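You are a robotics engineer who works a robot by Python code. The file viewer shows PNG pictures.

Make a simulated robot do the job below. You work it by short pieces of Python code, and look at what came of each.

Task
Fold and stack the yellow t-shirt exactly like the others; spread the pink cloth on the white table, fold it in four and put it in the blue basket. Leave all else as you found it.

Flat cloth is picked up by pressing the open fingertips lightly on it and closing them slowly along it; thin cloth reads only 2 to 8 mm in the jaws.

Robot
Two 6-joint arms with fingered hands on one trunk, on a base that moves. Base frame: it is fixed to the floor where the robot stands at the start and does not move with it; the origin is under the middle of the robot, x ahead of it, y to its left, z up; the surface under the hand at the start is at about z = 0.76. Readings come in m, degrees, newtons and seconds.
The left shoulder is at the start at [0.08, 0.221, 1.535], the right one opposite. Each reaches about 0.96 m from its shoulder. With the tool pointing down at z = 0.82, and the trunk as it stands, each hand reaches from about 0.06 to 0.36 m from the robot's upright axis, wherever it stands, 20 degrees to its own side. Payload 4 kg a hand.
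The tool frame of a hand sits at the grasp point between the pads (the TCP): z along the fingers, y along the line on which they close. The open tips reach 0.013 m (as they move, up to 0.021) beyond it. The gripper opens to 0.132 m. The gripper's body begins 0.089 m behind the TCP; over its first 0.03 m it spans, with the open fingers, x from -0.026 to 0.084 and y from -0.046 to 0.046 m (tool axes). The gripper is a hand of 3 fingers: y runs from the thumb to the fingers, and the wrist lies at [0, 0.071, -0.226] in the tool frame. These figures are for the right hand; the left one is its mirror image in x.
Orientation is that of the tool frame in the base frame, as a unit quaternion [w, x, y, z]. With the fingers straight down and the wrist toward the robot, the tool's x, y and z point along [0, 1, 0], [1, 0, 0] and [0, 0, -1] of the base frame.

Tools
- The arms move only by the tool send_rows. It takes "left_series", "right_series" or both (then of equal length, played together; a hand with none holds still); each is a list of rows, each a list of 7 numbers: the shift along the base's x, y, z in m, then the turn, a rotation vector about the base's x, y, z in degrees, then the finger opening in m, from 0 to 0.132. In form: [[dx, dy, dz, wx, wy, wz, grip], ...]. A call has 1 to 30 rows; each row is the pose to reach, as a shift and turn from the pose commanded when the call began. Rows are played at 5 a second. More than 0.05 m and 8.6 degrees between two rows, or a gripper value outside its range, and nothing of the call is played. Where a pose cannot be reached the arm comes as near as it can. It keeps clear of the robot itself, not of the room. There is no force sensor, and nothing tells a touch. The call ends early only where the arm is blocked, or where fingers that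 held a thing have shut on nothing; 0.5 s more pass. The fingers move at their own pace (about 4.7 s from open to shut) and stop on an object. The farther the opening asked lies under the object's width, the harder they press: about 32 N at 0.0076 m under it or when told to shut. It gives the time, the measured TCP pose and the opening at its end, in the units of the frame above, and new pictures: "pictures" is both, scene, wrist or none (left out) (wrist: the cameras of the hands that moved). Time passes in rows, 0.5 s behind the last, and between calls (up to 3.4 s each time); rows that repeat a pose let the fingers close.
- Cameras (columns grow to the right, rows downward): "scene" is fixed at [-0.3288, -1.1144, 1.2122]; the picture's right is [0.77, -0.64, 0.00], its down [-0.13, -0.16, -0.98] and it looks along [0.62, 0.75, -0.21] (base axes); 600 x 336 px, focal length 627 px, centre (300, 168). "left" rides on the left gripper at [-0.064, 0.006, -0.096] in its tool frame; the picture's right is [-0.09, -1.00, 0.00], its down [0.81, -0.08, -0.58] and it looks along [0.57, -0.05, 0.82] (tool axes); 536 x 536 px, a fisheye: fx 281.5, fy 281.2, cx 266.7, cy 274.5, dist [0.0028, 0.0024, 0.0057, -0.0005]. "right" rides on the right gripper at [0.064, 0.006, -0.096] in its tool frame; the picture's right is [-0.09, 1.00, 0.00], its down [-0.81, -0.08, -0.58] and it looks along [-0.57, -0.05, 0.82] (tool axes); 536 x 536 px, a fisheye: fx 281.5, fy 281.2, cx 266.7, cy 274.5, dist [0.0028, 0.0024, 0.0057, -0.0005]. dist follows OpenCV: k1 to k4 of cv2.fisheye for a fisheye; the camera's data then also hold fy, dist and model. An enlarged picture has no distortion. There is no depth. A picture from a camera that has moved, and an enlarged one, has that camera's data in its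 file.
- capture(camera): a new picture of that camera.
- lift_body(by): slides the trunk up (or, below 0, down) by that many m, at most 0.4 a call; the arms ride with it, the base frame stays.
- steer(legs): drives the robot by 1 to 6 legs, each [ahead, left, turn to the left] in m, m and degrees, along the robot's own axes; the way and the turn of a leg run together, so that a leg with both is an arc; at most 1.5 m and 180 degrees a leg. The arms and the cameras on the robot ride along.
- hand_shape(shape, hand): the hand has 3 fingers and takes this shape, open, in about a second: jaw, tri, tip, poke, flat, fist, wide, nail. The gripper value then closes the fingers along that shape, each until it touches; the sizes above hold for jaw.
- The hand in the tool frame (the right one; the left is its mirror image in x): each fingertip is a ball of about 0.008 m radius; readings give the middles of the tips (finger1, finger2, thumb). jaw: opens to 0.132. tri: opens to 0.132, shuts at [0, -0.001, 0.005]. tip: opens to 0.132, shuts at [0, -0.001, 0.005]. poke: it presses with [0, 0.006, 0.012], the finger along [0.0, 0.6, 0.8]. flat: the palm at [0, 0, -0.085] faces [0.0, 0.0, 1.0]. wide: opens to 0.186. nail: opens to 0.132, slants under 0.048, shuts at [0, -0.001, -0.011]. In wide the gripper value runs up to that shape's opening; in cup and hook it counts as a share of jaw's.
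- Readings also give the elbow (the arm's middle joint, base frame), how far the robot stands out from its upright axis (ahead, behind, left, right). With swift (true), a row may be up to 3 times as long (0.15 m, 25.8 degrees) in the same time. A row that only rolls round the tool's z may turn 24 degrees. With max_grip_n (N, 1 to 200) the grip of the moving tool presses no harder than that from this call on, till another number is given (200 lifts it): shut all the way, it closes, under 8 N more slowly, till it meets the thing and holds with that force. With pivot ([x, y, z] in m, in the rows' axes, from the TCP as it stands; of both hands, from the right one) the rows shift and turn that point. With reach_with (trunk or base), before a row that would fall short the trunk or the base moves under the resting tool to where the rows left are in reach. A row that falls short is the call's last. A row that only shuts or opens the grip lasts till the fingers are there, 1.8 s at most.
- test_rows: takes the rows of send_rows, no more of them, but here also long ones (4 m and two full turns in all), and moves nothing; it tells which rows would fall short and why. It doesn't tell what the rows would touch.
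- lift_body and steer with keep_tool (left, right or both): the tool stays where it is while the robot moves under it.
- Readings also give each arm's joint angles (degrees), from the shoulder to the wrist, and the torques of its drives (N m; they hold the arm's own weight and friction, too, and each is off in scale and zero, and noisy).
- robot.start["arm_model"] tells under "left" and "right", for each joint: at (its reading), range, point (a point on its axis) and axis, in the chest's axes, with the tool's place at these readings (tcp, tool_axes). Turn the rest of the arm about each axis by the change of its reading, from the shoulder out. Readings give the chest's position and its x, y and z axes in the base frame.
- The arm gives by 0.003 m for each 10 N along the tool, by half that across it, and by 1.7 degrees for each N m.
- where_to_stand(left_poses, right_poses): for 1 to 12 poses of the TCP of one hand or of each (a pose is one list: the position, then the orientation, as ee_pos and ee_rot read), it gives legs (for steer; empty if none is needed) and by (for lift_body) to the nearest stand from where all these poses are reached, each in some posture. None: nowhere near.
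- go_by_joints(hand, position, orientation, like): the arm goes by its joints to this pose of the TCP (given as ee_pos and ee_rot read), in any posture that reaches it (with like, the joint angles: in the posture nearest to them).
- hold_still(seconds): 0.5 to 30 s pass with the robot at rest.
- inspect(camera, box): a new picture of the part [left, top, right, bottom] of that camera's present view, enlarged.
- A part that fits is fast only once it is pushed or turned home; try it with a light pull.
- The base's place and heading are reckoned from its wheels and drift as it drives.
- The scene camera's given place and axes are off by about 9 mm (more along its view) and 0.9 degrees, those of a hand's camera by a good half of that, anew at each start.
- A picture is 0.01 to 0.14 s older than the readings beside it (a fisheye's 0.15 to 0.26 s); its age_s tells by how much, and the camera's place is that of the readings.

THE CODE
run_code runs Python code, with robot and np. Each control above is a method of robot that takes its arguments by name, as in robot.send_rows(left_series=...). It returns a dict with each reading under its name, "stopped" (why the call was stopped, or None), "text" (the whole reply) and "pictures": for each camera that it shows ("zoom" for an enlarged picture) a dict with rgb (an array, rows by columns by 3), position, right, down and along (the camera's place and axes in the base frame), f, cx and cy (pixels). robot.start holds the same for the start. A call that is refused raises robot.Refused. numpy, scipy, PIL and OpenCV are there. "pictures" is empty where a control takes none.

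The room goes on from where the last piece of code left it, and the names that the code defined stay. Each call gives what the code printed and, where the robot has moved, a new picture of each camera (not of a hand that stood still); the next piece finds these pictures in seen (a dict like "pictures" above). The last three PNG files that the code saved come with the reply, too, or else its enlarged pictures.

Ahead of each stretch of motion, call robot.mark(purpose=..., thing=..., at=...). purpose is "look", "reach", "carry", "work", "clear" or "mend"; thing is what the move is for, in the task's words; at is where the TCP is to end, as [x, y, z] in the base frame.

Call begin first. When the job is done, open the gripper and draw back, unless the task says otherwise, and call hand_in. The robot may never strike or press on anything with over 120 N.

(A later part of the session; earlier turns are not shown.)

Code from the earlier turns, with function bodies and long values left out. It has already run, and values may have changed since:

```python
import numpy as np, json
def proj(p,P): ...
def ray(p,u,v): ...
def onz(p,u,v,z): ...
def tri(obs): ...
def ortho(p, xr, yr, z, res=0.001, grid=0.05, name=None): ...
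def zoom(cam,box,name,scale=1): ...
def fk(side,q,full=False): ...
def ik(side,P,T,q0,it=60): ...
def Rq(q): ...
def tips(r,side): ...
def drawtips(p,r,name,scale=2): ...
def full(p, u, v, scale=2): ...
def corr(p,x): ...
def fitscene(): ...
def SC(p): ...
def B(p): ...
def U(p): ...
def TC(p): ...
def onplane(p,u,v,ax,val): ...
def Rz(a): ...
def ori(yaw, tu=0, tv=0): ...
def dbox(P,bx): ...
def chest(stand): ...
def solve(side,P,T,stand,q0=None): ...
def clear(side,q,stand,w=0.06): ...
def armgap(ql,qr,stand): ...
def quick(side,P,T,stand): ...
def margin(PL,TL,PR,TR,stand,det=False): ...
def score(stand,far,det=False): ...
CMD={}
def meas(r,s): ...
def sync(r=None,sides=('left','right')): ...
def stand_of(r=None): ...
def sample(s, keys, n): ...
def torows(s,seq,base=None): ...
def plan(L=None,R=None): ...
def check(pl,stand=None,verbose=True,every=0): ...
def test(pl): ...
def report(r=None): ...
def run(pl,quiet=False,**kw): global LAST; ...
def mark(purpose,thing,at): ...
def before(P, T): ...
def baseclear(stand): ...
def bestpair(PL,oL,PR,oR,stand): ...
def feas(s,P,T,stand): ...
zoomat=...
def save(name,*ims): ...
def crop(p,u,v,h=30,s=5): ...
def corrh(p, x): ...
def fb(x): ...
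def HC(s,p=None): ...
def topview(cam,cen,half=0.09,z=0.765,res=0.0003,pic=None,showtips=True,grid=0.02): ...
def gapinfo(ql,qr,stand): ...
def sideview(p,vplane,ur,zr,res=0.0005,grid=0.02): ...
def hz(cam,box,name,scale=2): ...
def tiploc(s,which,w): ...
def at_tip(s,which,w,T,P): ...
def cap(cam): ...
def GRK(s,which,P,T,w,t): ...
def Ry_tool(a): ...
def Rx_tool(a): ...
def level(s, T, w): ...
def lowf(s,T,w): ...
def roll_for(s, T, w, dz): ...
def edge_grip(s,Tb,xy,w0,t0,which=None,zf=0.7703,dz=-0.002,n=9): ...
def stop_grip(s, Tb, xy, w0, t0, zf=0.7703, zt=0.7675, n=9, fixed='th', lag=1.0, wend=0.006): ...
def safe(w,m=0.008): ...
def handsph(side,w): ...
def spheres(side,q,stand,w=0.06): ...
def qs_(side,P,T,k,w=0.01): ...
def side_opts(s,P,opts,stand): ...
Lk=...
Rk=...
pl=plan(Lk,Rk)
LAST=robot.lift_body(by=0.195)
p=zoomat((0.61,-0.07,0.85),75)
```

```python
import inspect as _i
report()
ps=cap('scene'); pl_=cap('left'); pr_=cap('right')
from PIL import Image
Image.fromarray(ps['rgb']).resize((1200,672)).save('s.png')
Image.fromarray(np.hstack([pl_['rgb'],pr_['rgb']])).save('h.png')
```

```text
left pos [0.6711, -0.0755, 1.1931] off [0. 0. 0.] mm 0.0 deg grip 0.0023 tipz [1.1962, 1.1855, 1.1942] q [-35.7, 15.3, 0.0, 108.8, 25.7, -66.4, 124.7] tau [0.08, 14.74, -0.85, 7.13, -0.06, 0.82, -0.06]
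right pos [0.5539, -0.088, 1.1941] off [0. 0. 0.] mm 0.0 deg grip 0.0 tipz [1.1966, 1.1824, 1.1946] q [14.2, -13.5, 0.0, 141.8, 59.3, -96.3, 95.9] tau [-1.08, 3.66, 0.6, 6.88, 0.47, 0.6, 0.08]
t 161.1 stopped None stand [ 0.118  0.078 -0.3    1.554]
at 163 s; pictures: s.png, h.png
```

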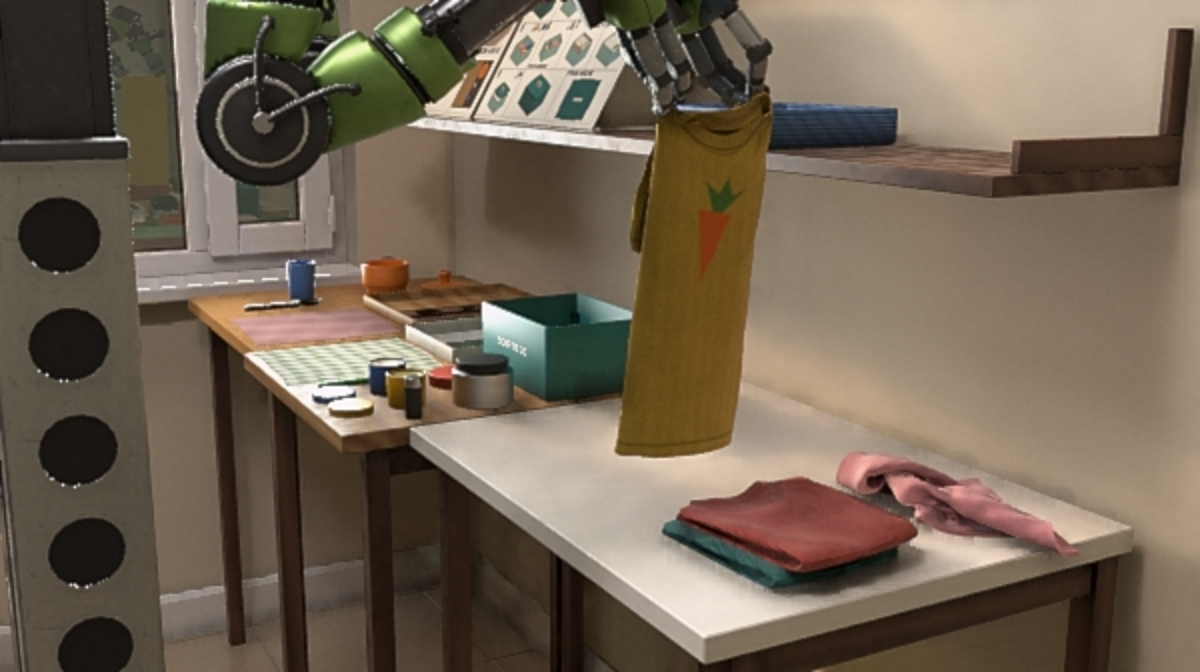

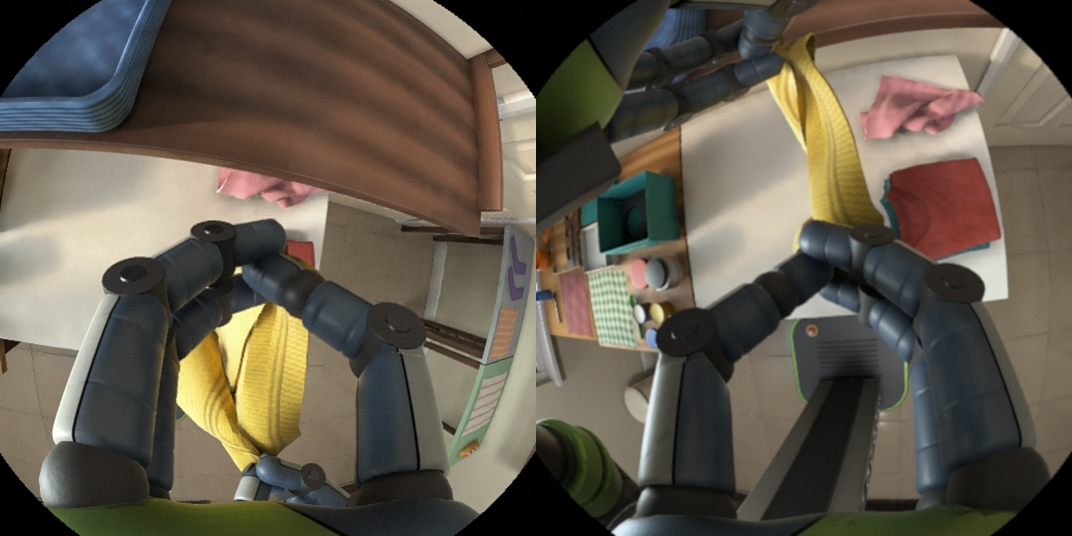

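```python
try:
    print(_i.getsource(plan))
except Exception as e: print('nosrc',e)
a=hz('right',[200,20,400,260],'a.png',scale=4)
b=hz('left',[150,200,350,500],'b.png',scale=3)
z=robot.inspect(camera='scene',box=[290,30,410,250])
zz=z['pictures']['zoom']; print(zz['rgb'].shape, zz['f'])
Image.fromarray(zz['rgb']).save('c.png')
print(type(a), a.keys() if hasattr(a,'keys') else None)
```

```text
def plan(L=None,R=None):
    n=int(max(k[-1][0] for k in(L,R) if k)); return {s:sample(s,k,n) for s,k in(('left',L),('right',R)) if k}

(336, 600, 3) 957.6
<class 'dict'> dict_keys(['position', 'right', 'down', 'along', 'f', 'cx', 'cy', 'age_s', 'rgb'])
at 163 s; pictures: b.png, c.png
```

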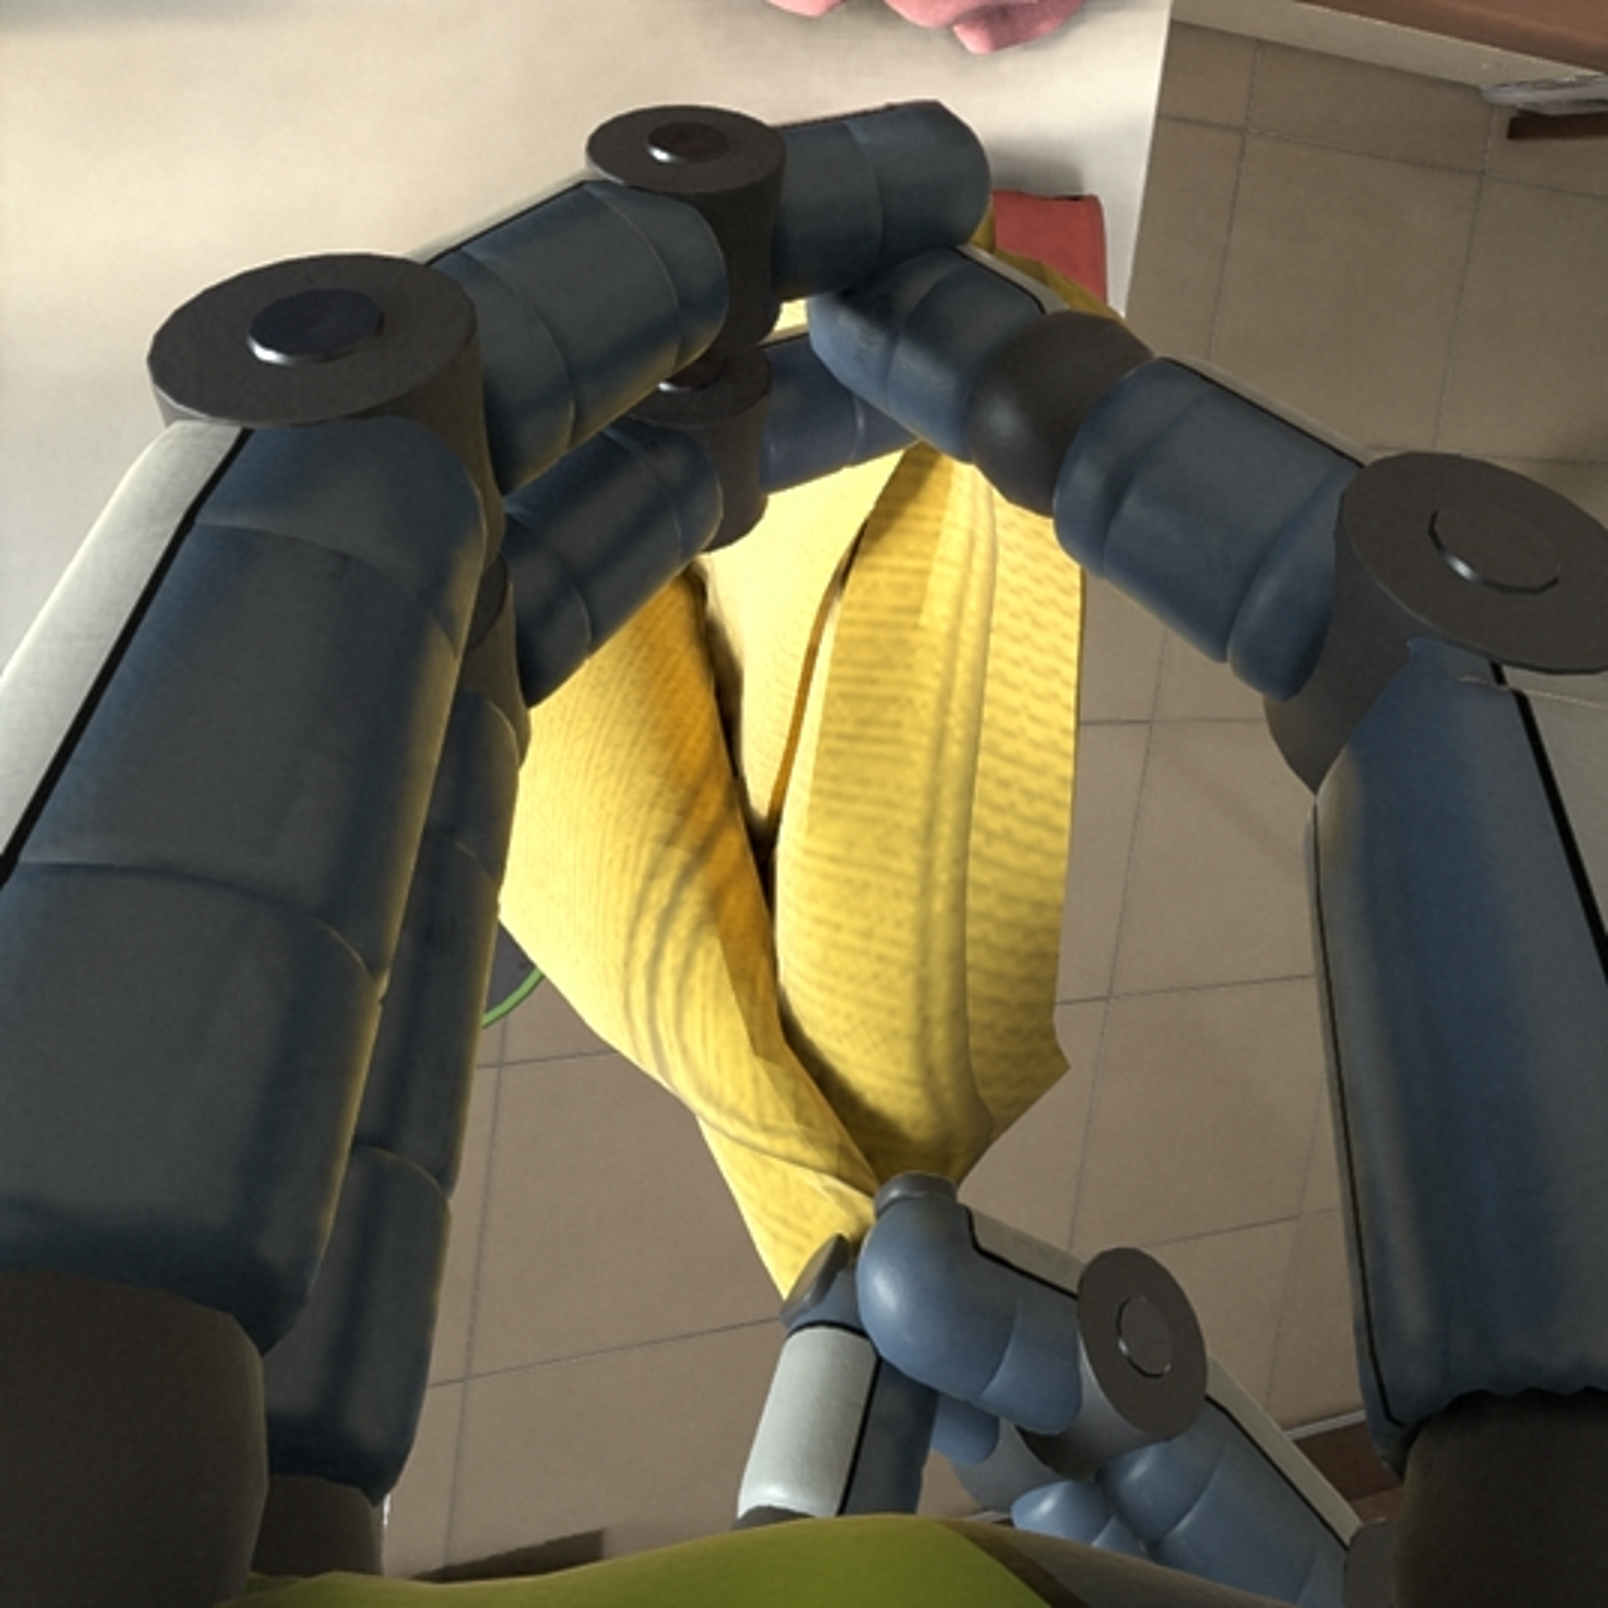

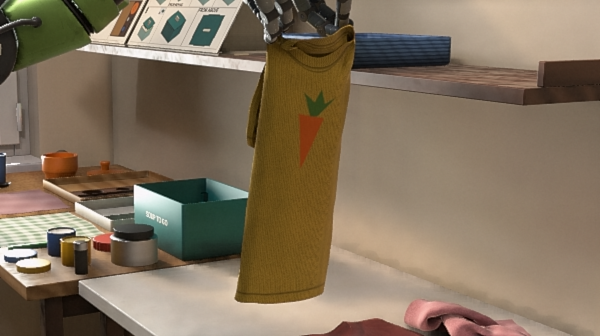

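View /tmp

```text
4.0K	/tmp
```

```python
a=hz('right',[240,110,400,270],'a.png',scale=2)
pr_=cap('right')
save('t.png',topview('right',(0.64,-0.19),half=(0.17,0.2),z=0.795,res=0.0005,pic=pr_,showtips=False))
zs=zoomat((0.6,-0.13,0.81),80,'z.png',2)
```

```text
at 163 s; pictures: a.png, t.png, z.png
```

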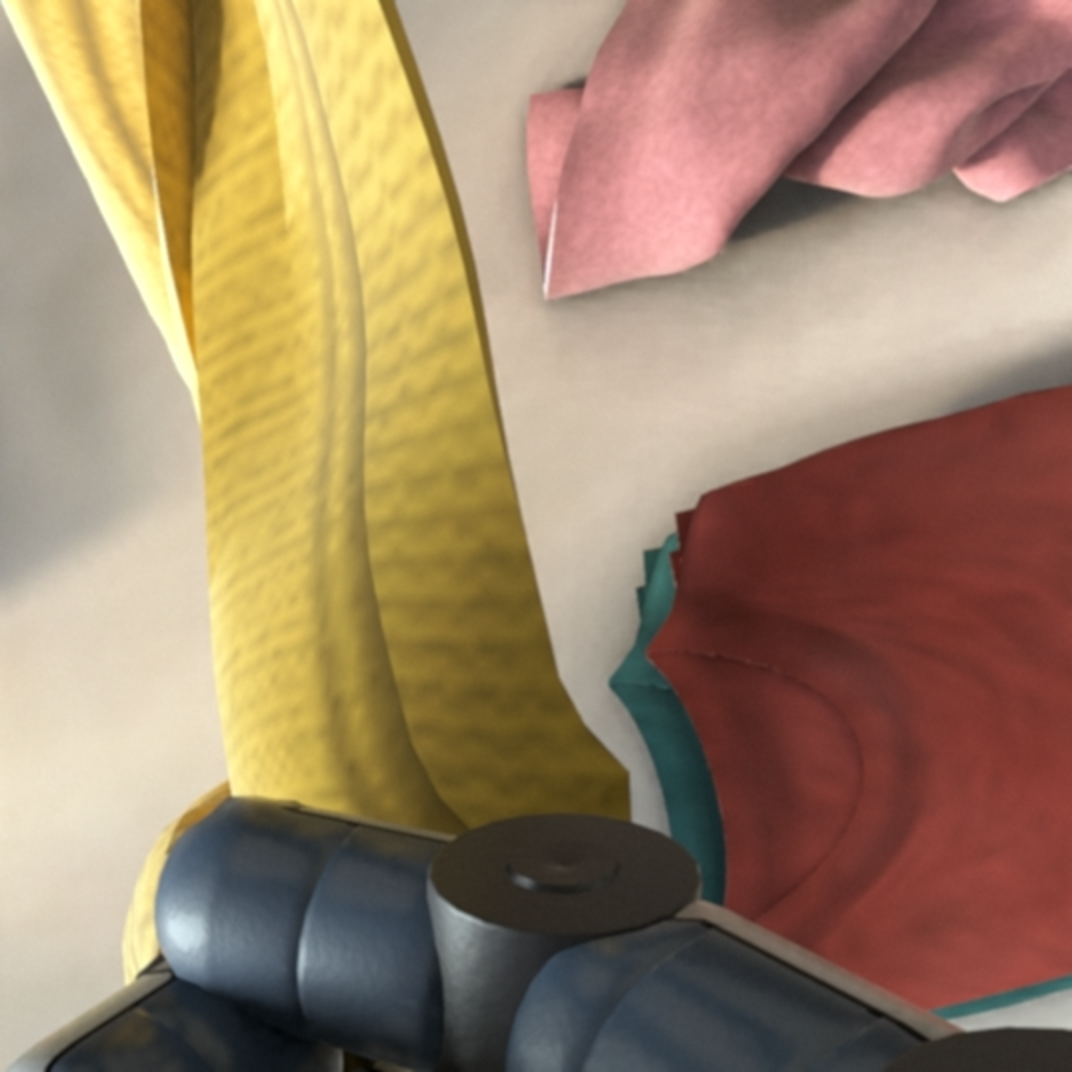

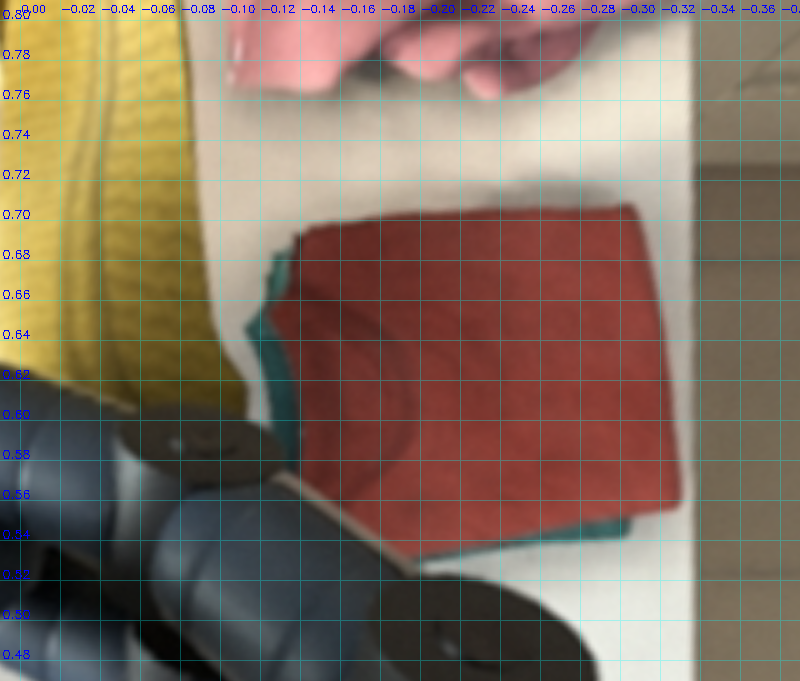

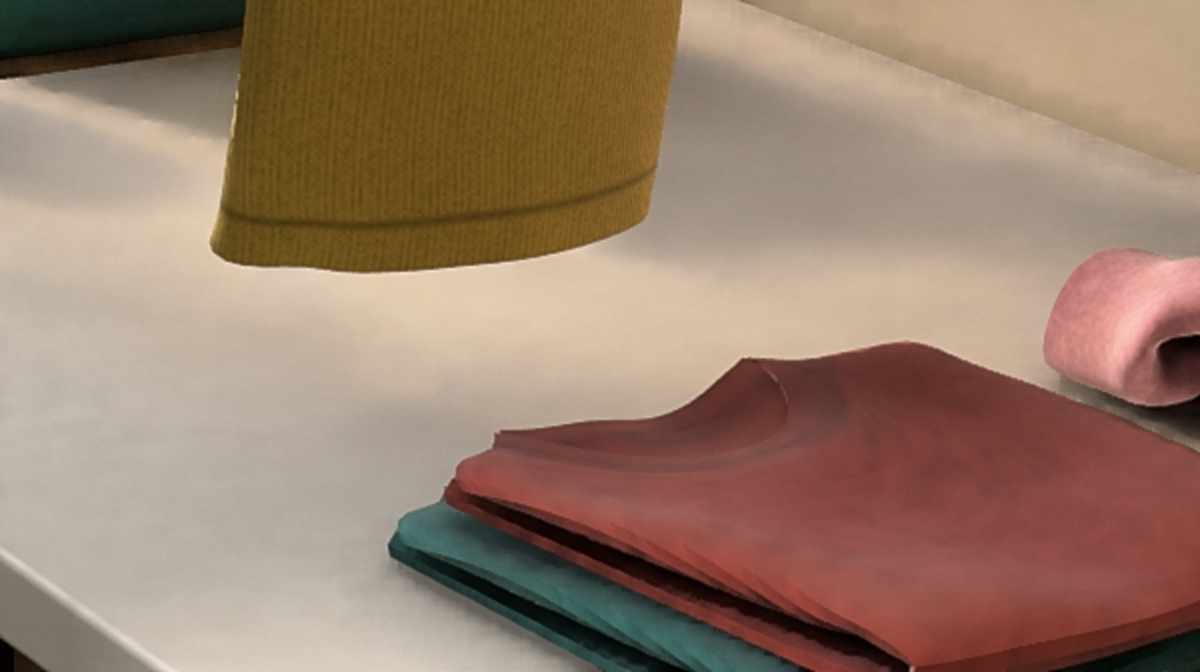

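```python
def onv(p,u,v,vv):
    d=ray(p,u,v); t=(vv-p['position'][1])/d[1]; return p['position']+t*d
for dv in (0,0.03,0.06,0.09):
    n_=onv(zs,212/2,245/2,-0.088+dv); f_=onv(zs,648/2,215/2,-0.072+dv); m_=onv(zs,430/2,268/2,-0.08+dv-0.008)
    sn=onv(zs,222/2,210/2,-0.088+dv); sf=onv(zs,655/2,168/2,-0.072+dv)
    print(dv,n_.round(3),m_.round(3),f_.round(3),'w',np.linalg.norm(n_-f_).round(3),'stitch',sn.round(3),sf.round(3))
pl=plan([(7,(0.675,-0.150,1.197),ori(97,30,-12),0)],[(7,(0.558,-0.1635,1.195),ori(-97,32,27),0)])
w=check(pl,every=3)
```

```text
0 [ 0.5   -0.088  0.84 ] [ 0.57  -0.088  0.823] [ 0.655 -0.072  0.822] w 0.157 stitch [ 0.503 -0.088  0.849] [ 0.657 -0.072  0.836]
0.03 [ 0.517 -0.058  0.829] [ 0.589 -0.058  0.811] [ 0.676 -0.042  0.81 ] w 0.161 stitch [ 0.52  -0.058  0.839] [ 0.678 -0.042  0.825]
0.06 [ 0.534 -0.028  0.818] [ 0.608 -0.028  0.8  ] [ 0.697 -0.012  0.799] w 0.165 stitch [ 0.537 -0.028  0.828] [ 0.699 -0.012  0.814]
0.09 [0.551 0.002 0.807] [0.627 0.002 0.789] [0.718 0.018 0.788] w 0.169 stitch [0.554 0.002 0.817] [0.72  0.018 0.803]
1 [-36.  15.   0. 108.  26. -66. 125.] [ 15. -13.   0. 141.  60. -97.  96.]
4 [-40.  20.   0. 103.  21. -64. 128.] [  28.  -10.    0.  135.   75. -104.   92.]
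7 [-43.  23.   0.  99.  19. -63. 130.] [  36.   -6.    0.  129.   84. -109.   92.]
7 rows {'l_err': (-0.0, 7), 'l_step': (-0.016, 4), 'l_turn': (-0.348, 4), 'l_dq': (-2.195, 4), 'l_lim': (38.676, 1), 'l_shelf': (0.064, 1), 'r_err': (-0.0, 7), 'r_step': (-0.016, 4), 'r_turn': (-3.165, 4), 'r_dq': (-5.288, 4), 'r_lim': (5.987, 1), 'gap': (0.018, 5)}
at 163 s; pictures: none, as the robot has not moved
```

```python
pl=plan([(7,(0.673,-0.140,1.198),ori(97,30,-12),0)],[(7,(0.556,-0.154,1.187),ori(-97,32,26),0)])
w=check(pl)
if safe(w):
    mark('carry','yellow t-shirt',(0.615,-0.147,1.19)); run(pl)
zs=zoomat((0.6,-0.15,0.83),80,'z.png',2)
pr_=cap('right')
save('t.png',topview('right',(0.64,-0.17),half=(0.17,0.2),z=0.81,res=0.0005,pic=pr_,showtips=False))
z2=zoomat((0.6,-0.15,1.0),200,'z2.png',2)
```

```text
7 rows {'l_err': (-0.0, 7), 'l_step': (-0.014, 4), 'l_turn': (-0.348, 4), 'l_dq': (-1.801, 4), 'l_lim': (38.59, 1), 'l_shelf': (0.064, 1), 'r_err': (-0.0, 7), 'r_step': (-0.014, 4), 'r_turn': (-2.955, 4), 'r_dq': (-4.843, 4), 'r_lim': (5.981, 1), 'gap': (0.02, 1)}
left pos [0.6738, -0.1405, 1.199] off [ 0.8 -0.5  1. ] mm 0.6 deg grip 0.0023 tipz [1.2022, 1.1913, 1.2001] q [-42.2, 21.8, 0.0, 100.6, 19.4, -63.4, 129.1] tau [0.5, 15.96, -0.92, 7.69, -0.05, 0.81, -0.13]
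right pos [0.5565, -0.1537, 1.1873] off [0.5 0.3 0.3] mm 0.3 deg grip 0.0 tipz [1.1887, 1.1749, 1.1882] q [34.4, -7.9, 0.0, 129.6, 82.1, -107.7, 90.7] tau [-0.94, 4.51, 0.62, 6.62, 0.63, 0.67, 0.09]
t 165.6 stopped None stand [ 0.118  0.078 -0.3    1.554]
at 166 s; pictures: scene, right, left, z.png, t.png, z2.png
```

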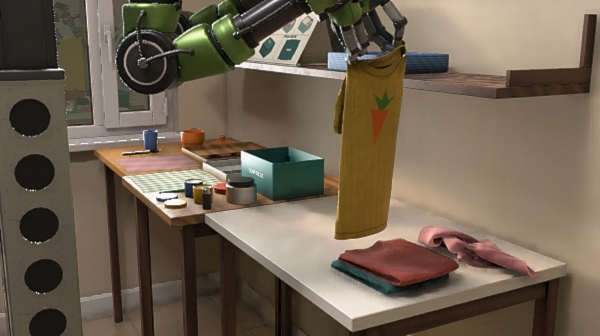

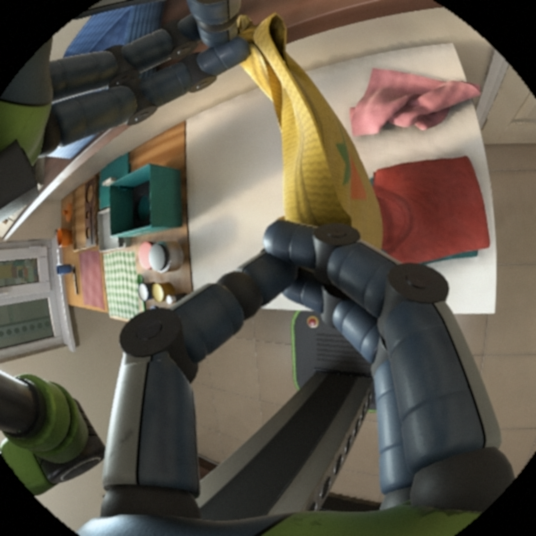

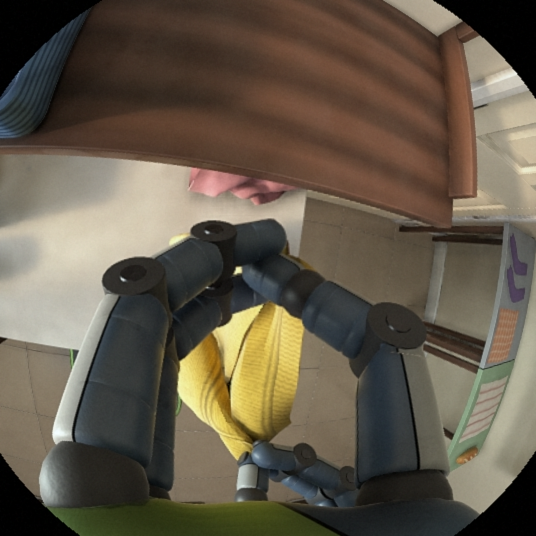

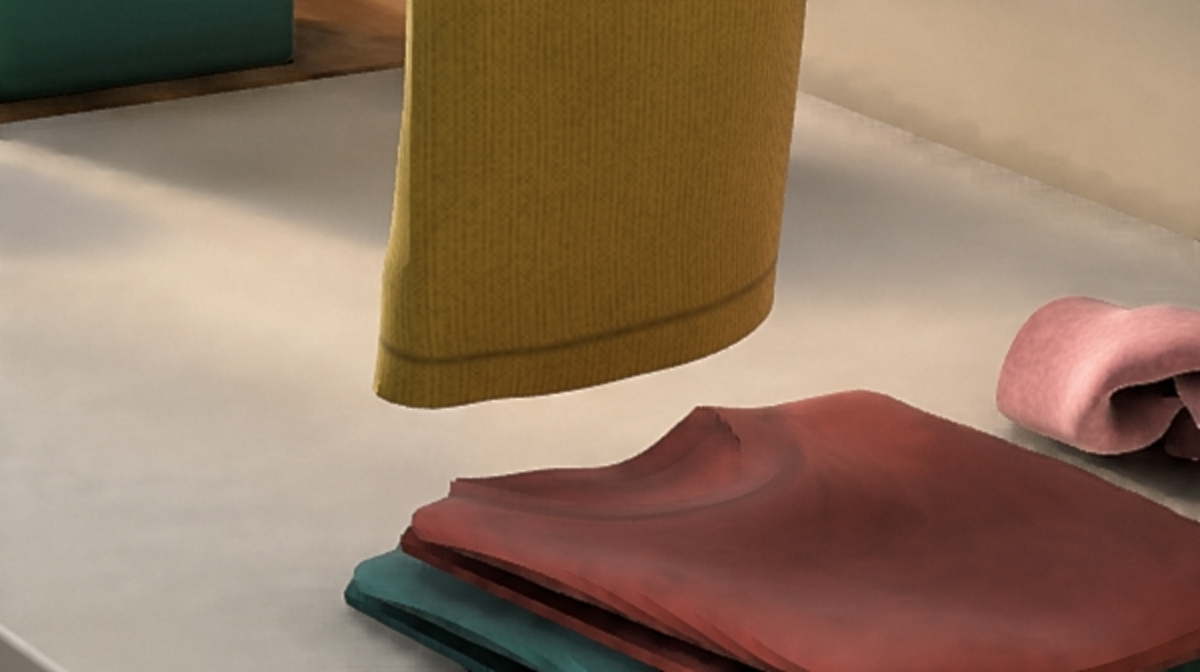

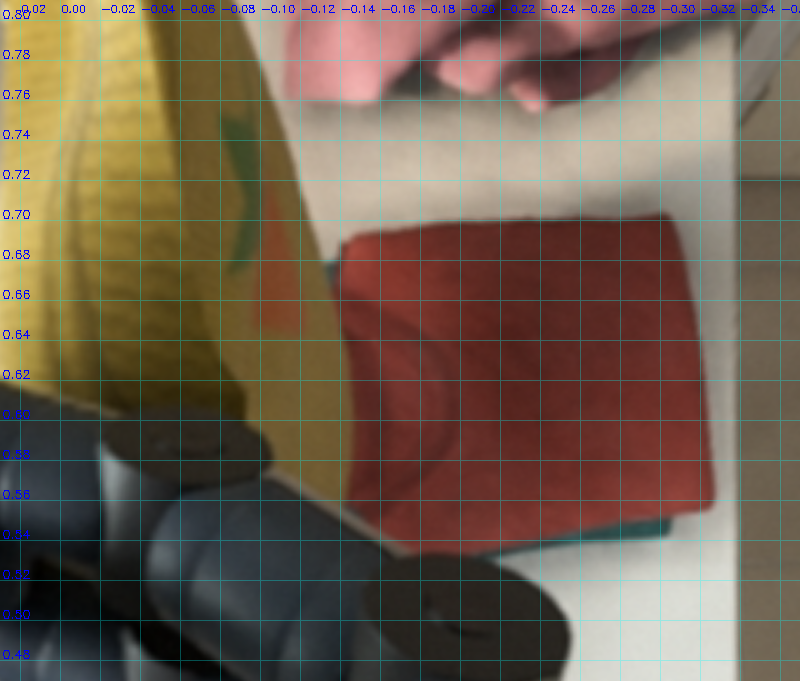

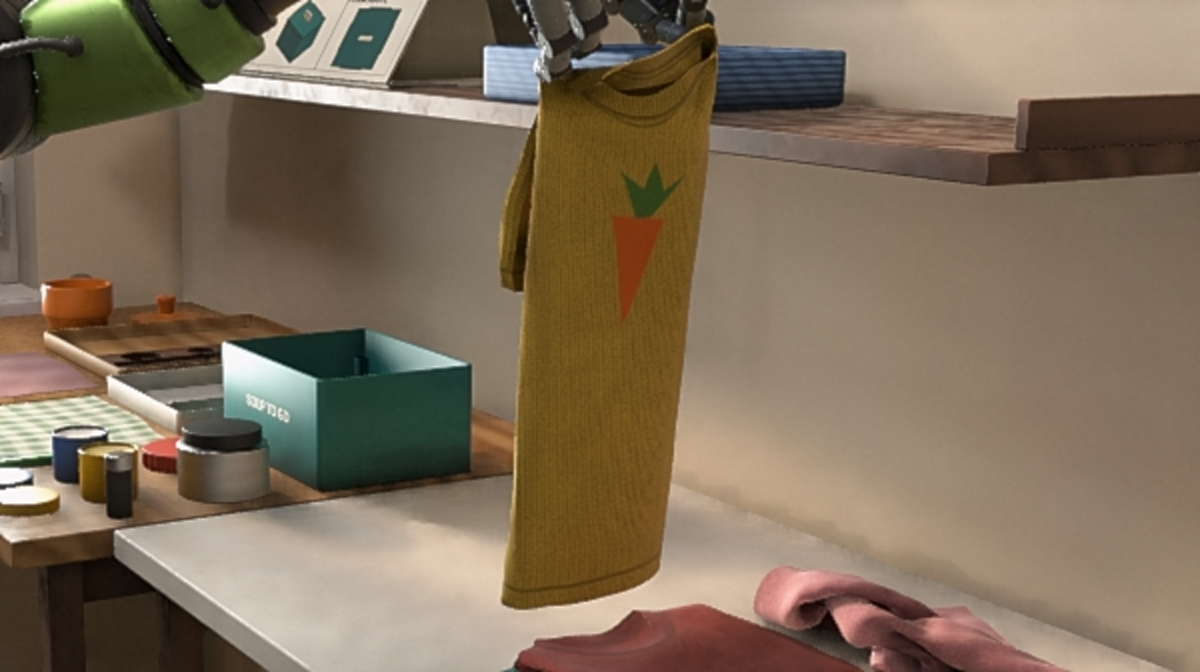

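```python
for nm,(x,y),vs in [('near',(376,392),(-0.145,-0.13,-0.115)),('near2',(430,408),(-0.15,-0.14)),('mid',(580,388),(-0.147,-0.14)),('far',(772,312),(-0.13,-0.115,-0.10))]:
    print(nm,[onv(zs,x/2,y/2,v).round(3).tolist() for v in vs])
for nm,(x,y),vs in [('carrot tip',(622,324),(-0.16,-0.15)),('carrot top',(637,218),(-0.16,-0.15)),('neck',(640,95),(-0.16,-0.15)),('far sh',(715,40),(-0.16,-0.14)),('near sh',(542,85),(-0.16,-0.15)),('far mid',(685,330),(-0.14,-0.12)),('near mid',(522,330),(-0.16,-0.14))]:
    print(nm,[onv(z2,x/2,y/2,v).round(3).tolist() for v in vs])
pr2=HC('right',pr_)
print(tri([(z2,622/2,324/2),(pr2,359,199)]))
a=hz('right',[300,100,420,260],'a.png',scale=2)
```

```text
near [[0.532, -0.145, 0.824], [0.541, -0.13, 0.818], [0.55, -0.115, 0.812]]
near2 [[0.546, -0.15, 0.818], [0.552, -0.14, 0.814]]
mid [[0.596, -0.147, 0.815], [0.601, -0.14, 0.812]]
far [[0.673, -0.13, 0.821], [0.684, -0.115, 0.815], [0.696, -0.1, 0.809]]
carrot tip [[0.61, -0.16, 1.009], [0.617, -0.15, 1.007]]
carrot top [[0.619, -0.16, 1.078], [0.626, -0.15, 1.077]]
neck [[0.619, -0.16, 1.158], [0.626, -0.15, 1.157]]
far sh [[0.677, -0.16, 1.192], [0.693, -0.14, 1.191]]
near sh [[0.544, -0.16, 1.166], [0.55, -0.15, 1.165]]
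far mid [[0.677, -0.14, 0.996], [0.692, -0.12, 0.992]]
near mid [[0.532, -0.16, 1.011], [0.545, -0.14, 1.007]]
(array([ 0.613, -0.151,  1.007]), [0.002101971950847835, 0.0021019719508474596])
at 166 s; pictures: a.png
```

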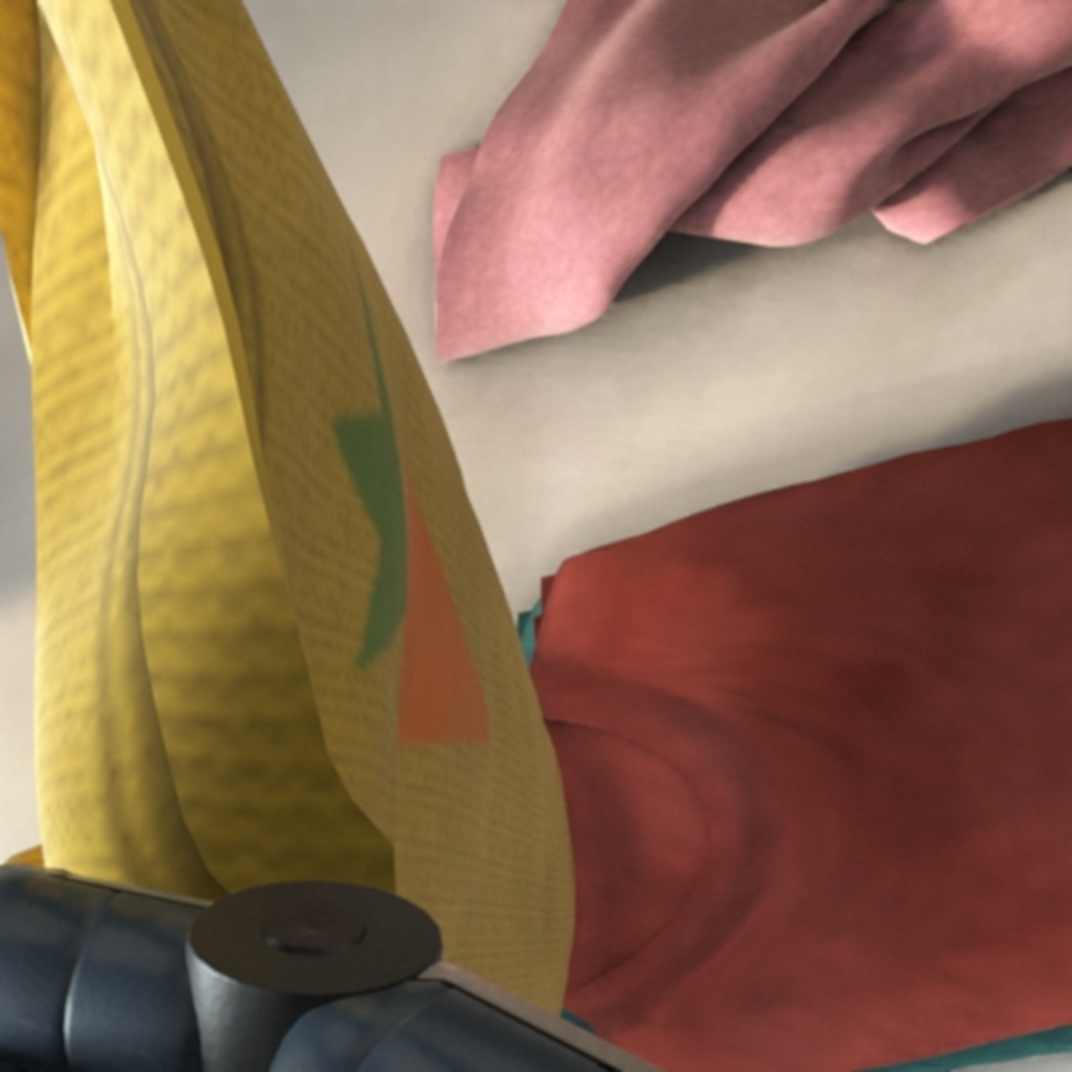

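```python
dax=np.array([np.sin(np.radians(6.8)),-np.cos(np.radians(6.8)),0])
L0=CMD['left'][0].copy(); R0=CMD['right'][0].copy(); print(L0,R0)
def wp(x,dz): return L0+dax*x+[0,0,dz], R0+dax*x+[0,0,dz]
path=[(3,0,-0.015,(97,30,-12),(-97,32,26)),(6,0.035,-0.032,(97,30,-13),(-97,32,23)),(9,0.075,-0.072,(97,31,-15),(-97,32,19)),(12,0.11,-0.115,(97,32,-17),(-97,32,16)),
      (16,0.15,-0.175,(97,32,-20),(-97,32,12)),(20,0.125,-0.235,(97,28,-25),(-97,32,4)),(24,0.07,-0.28,(97,22,-30),(-97,32,-8)),(28,0.02,-0.325,(97,16,-35),(-97,32,-18)),(31,-0.003,-0.355,(97,12,-38),(-97,32,-22))]
Lk=[(t,wp(x,dz)[0],ori(*a),0) for t,x,dz,a,b in path]; Rk=[(t,wp(x,dz)[1],ori(*b),0) for t,x,dz,a,b in path]
pl=plan(Lk,Rk)
for zt in (1.554,1.47,1.40):
    st=list(stand_of()); st[3]=zt
    print(zt); w=check(pl,stand=tuple(st),every=4)
```

```text
[ 0.673 -0.14   1.198] [ 0.556 -0.154  1.187]
1.554
1 [-42.  21.   0. 100.  19. -63. 129.] [  34.   -8.    0.  129.   81. -107.   90.]
5 [-43.  22.   0.  95.  19. -58. 129.] [  36.   -8.    0.  125.   80. -109.   85.]
9 [-47.  25.   0.  81.  21. -45. 126.] [  41.   -6.    0.  117.   74. -112.   75.]
13 [-49.  30.   0.  62.  28. -29. 118.] [  45.   -3.    0.  106.   68. -111.   62.]
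17 [-49.  38.   0.  37.  68. -16.  78.] [  46.   -2.    0.   97.   61. -106.   51.]
21 [-45.  40.   0.  22. 110. -25.  37.] [ 39.  -9.   0.  97.  53. -91.  45.]
25 [-38.  40.   0.  12. 117. -39.  30.] [ 22. -17.   0.  98.  45. -67.  49.]
29 [-32.  31.   0.  22. 111. -46.  39.] [  3. -19.   0.  91.  34. -45.  62.]
31 [-30.  30.   0.  22. 111. -49.  40.] [ -2. -18.   0.  87.  30. -39.  68.]
31 rows {'l_err': (-0.04, 31), 'l_step': (-0.02, 8), 'l_turn': (-2.055, 29), 'l_dq': (-15.426, 18), 'l_lim': (10.053, 25), 'l_shelf': (0.012, 17), 'r_err': (-0.0, 31), 'r_step': (-0.02, 8), 'r_turn': (-3.163, 23), 'r_dq': (-6.365, 26), 'r_lim': (3.34, 10), 'gap': (0.022, 11)}
1.47
1 [-42.  28.   0. 106.  18. -75. 133.] [  34.   -0.    0.  137.   87. -109.  107.]
5 [-43.  28.   0. 101.  17. -70. 133.] [  36.   -1.    0.  134.   85. -111.  102.]
9 [-47.  29.   0.  89.  17. -56. 131.] [  41.   -0.    0.  127.   80. -115.   90.]
13 [-49.  31.   0.  74.  20. -41. 127.] [  45.   -0.    0.  117.   73. -115.   77.]
17 [-49.  33.   0.  60.  32. -28. 116.] [  46.   -1.    0.  110.   65. -113.   64.]
21 [-45.  29.   0.  56.  59. -27.  93.] [ 39. -10.   0. 111.  54. -99.  57.]
25 [-38.  24.   0.  57.  78. -35.  78.] [ 22. -19.   0. 113.  42. -77.  59.]
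29 [-32.  23.   0.  47.  93. -45.  65.] [  3. -23.   0. 108.  28. -56.  71.]
31 [-29.  25.   0.  40.  98. -49.  60.] [ -2. -22.   0. 105.  24. -51.  77.]
31 rows {'l_err': (-0.0, 31), 'l_step': (-0.02, 8), 'l_turn': (-2.055, 29), 'l_dq': (-11.404, 1), 'l_lim': (37.96, 31), 'l_shelf': (0.012, 17), 'r_err': (-0.006, 13), 'r_step': (-0.02, 8), 'r_turn': (-3.163, 23), 'r_dq': (-16.099, 1), 'r_lim': (0.0, 10), 'gap': (0.019, 12)}
1.4
1 [-42.  35.   0. 108.  17. -84. 136.] [  34.   10.    0.  142.   92. -109.  122.]
5 [-43.  34.   0. 104.  17. -79. 136.] [  36.    8.    0.  139.   91. -111.  117.]
9 [-47.  34.   0.  94.  16. -65. 134.] [  41.    7.    0.  133.   86. -115.  105.]
13 [-49.  34.   0.  82.  17. -50. 132.] [  45.    5.    0.  124.   80. -115.   90.]
17 [-49.  34.   0.  70.  24. -38. 125.] [  46.    2.    0.  118.   70. -115.   76.]
21 [-45.  28.   0.  70.  43. -35. 112.] [  39.   -8.    0.  121.   57. -106.   67.]
25 [-38.  21.   0.  72.  62. -40.  99.] [ 22. -19.   0. 125.  40. -86.  67.]
29 [-31.  19.   0.  67.  78. -46.  86.] [  3. -23.   0. 120.  26. -66.  77.]
31 [-29.  19.   0.  63.  83. -49.  81.] [ -2. -24.   0. 118.  21. -61.  82.]
31 rows {'l_err': (-0.0, 31), 'l_step': (-0.02, 8), 'l_turn': (-2.055, 29), 'l_dq': (-20.234, 1), 'l_lim': (31.366, 1), 'l_shelf': (0.012, 17), 'r_err': (-0.027, 14), 'r_step': (-0.02, 8), 'r_turn': (-3.163, 23), 'r_dq': (-31.418, 1), 'r_lim': (0.0, 8), 'gap': (0.01, 13)}
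at 166 s; pictures: none, as the robot has not moved
```

```python
pl=plan(Lk[:4],Rk[:4]); w=check(pl)
if safe(w):
    mark('work','yellow t-shirt',(Lk[3][1]+Rk[3][1])/2); run(pl)
zs=zoomat((0.61,-0.2,0.86),100,'z.png',2)
pr_=cap('right'); pl_=cap('left')
save('t.png',topview('right',(0.62,-0.2),half=(0.15,0.18),z=0.80,res=0.0005,pic=pr_,showtips=False),topview('left',(0.62,-0.2),half=(0.15,0.18),z=0.80,res=0.0005,pic=pl_,showtips=False))
```

```text
12 rows {'l_err': (-0.0, 12), 'l_step': (-0.023, 10), 'l_turn': (-0.906, 10), 'l_dq': (-5.536, 11), 'l_lim': (42.829, 1), 'l_shelf': (0.028, 10), 'r_err': (-0.0, 12), 'r_step': (-0.023, 10), 'r_turn': (-1.4, 8), 'r_dq': (-3.733, 11), 'r_lim': (3.348, 10), 'gap': (0.022, 11)}
left pos [0.6869, -0.2487, 1.0844] off [0.9 0.5 1.4] mm 0.4 deg grip 0.0023 tipz [1.0878, 1.0765, 1.0853] q [-48.6, 28.4, 0.0, 67.9, 24.9, -32.5, 120.8] tau [0.41, 18.15, -0.96, 8.16, -0.06, 0.97, -0.15]
right pos [0.5688, -0.2629, 1.0723] off [-0.2  0.4  0.3] mm 0.5 deg grip 0.0 tipz [1.0744, 1.0603, 1.0737] q [44.6, -3.9, 0.0, 109.6, 69.9, -111.9, 65.7] tau [-0.39, 6.9, 0.56, 6.83, 0.68, 0.29, 0.0]
t 169.2 stopped None stand [ 0.118  0.078 -0.3    1.554]
at 170 s; pictures: scene, right, left, z.png, t.png
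```

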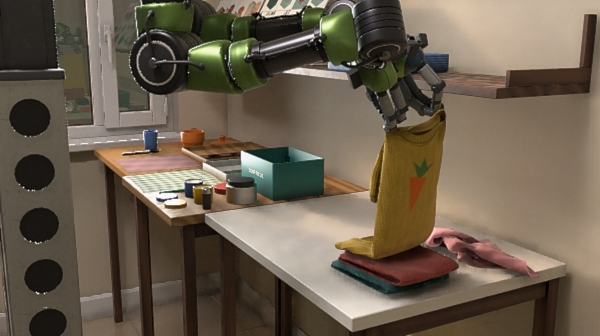

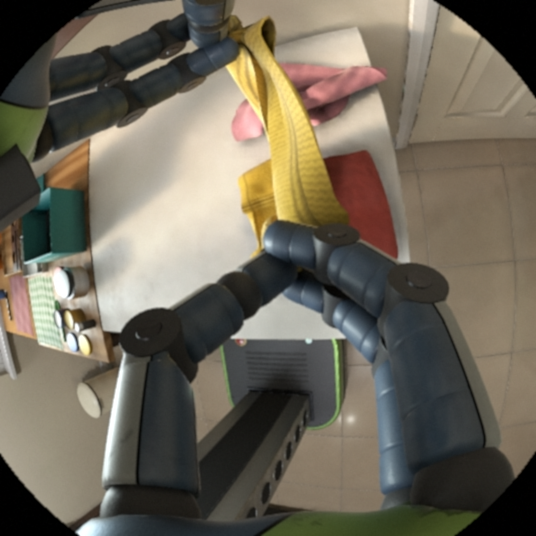

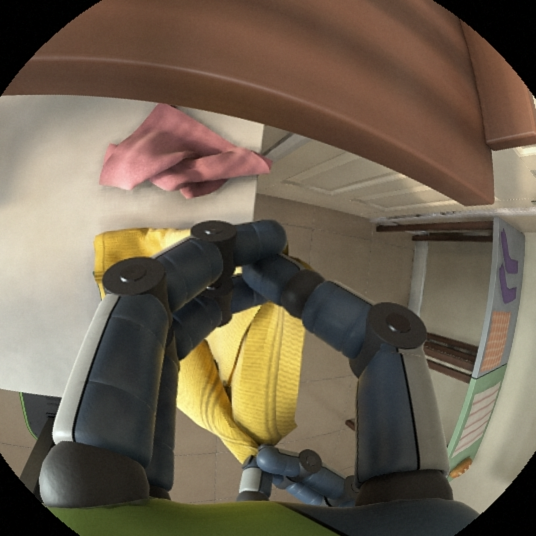

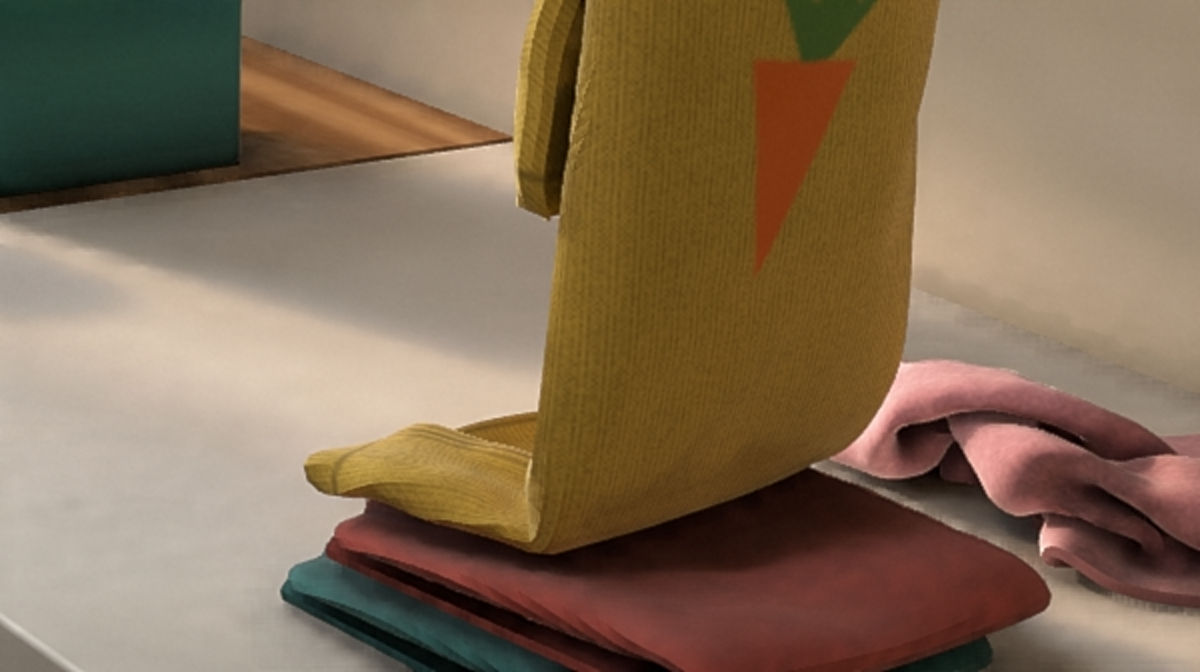

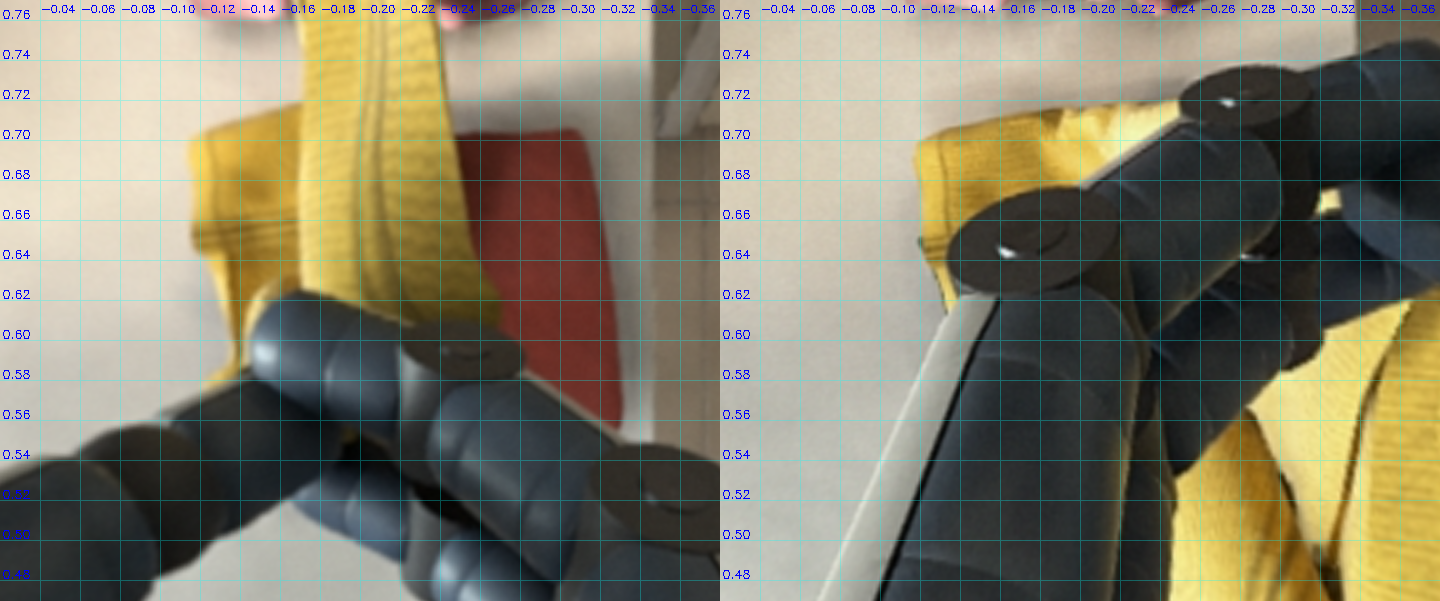

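```python
print('bend near',onz(zs,540/2,552/2,0.80).round(3),'bend far',onz(zs,830/2,460/2,0.80).round(3),'hem near',onz(zs,305/2,470/2,0.818).round(3))
a,b=wp(0.14,-0.122); a[0]-=0.002; b[0]-=0.002
pl=plan([(3,a,ori(97,32,-21),0)],[(3,b,ori(-97,32,10),0)]); w=check(pl)
st=list(stand_of()); st[3]-=0.07
for s,P,T in (('left',a,ori(97,32,-21)),('right',b,ori(-97,32,10))):
    for d in (0.02,0.035,0.05,0.07):
        st=list(stand_of()); st[3]-=d
        q,e=solve(s,P-[0,0,d],T,tuple(st),np.array(LAST[s+'_joint angles'],float)); print(s,d,e,clear(s,q,tuple(st),0))
```

```text
bend near [ 0.57  -0.225  0.8  ] bend far [ 0.711 -0.199  0.8  ] hem near [ 0.518 -0.166  0.818]
3 rows {'l_err': (-0.0, 3), 'l_step': (-0.015, 2), 'l_turn': (-1.901, 2), 'l_dq': (-4.401, 2), 'l_lim': (52.606, 1), 'l_shelf': (0.037, 1), 'r_err': (-0.0, 3), 'r_step': (-0.015, 2), 'r_turn': (-2.852, 2), 'r_dq': (-2.559, 2), 'r_lim': (3.608, 1), 'gap': (0.022, 1)}
left 0.02 0.00016630970243004236 {'shelf': 0.028, 'box': 0.454, 'jar': 0.446, 'wall': 0.265}
left 0.035 0.00016630970243004236 {'shelf': 0.02, 'box': 0.444, 'jar': 0.434, 'wall': 0.265}
left 0.05 0.00016630970243004236 {'shelf': 0.016, 'box': 0.434, 'jar': 0.423, 'wall': 0.265}
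left 0.07 0.00016630970243004236 {'shelf': 0.016, 'box': 0.421, 'jar': 0.408, 'wall': 0.265}
right 0.02 7.4879200643201275e-06 {'shelf': 0.137, 'box': 0.657, 'jar': 0.641, 'wall': 0.384}
right 0.035 7.4879200643201275e-06 {'shelf': 0.135, 'box': 0.652, 'jar': 0.634, 'wall': 0.384}
right 0.05 7.4879200643201275e-06 {'shelf': 0.135, 'box': 0.648, 'jar': 0.627, 'wall': 0.384}
right 0.07 7.4879200643201275e-06 {'shelf': 0.135, 'box': 0.643, 'jar': 0.619, 'wall': 0.384}
at 170 s; pictures: none, as the robot has not moved
```

```python
a,b=wp(0.14,-0.122); a[0]-=0.005; b[0]-=0.005
pl=plan([(3,a,ori(97,32,-21),0)],[(3,b,ori(-97,32,10),0)]); w=check(pl,verbose=False)
if safe(w):
    mark('work','yellow t-shirt',(a+b)/2-[0,0,0.07]); run(pl,quiet=True)
    LAST=robot.lift_body(by=-0.07); sync(); report()
zs=zoomat((0.62,-0.24,0.88),110,'z.png',2)
pr_=cap('right'); pl_=cap('left')
save('t.png',topview('right',(0.62,-0.2),half=(0.15,0.18),z=0.81,res=0.0005,pic=pr_,showtips=False),topview('left',(0.62,-0.2),half=(0.15,0.18),z=0.81,res=0.0005,pic=pl_,showtips=False))
```

```text
left pos [0.6853, -0.2785, 1.0074] off [0. 0. 0.] mm 0.0 deg grip 0.0023 tipz [1.0106, 0.9996, 1.0082] q [-49.8, 31.3, 0.0, 60.6, 32.8, -26.0, 114.4] tau [0.06, 19.78, -0.87, 7.89, -0.05, 0.95, -0.12]
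right pos [0.5672, -0.2924, 0.9958] off [0. 0. 0.] mm 0.0 deg grip 0.0 tipz [0.9984, 0.9843, 0.9951] q [46.1, -3.2, 0.0, 109.9, 64.3, -111.8, 62.2] tau [-0.67, 6.43, 0.52, 6.79, 0.59, 0.34, 0.03]
t 172.4 stopped None stand [ 0.118  0.078 -0.3    1.484]
at 173 s; pictures: scene, right, left, z.png, t.png
```

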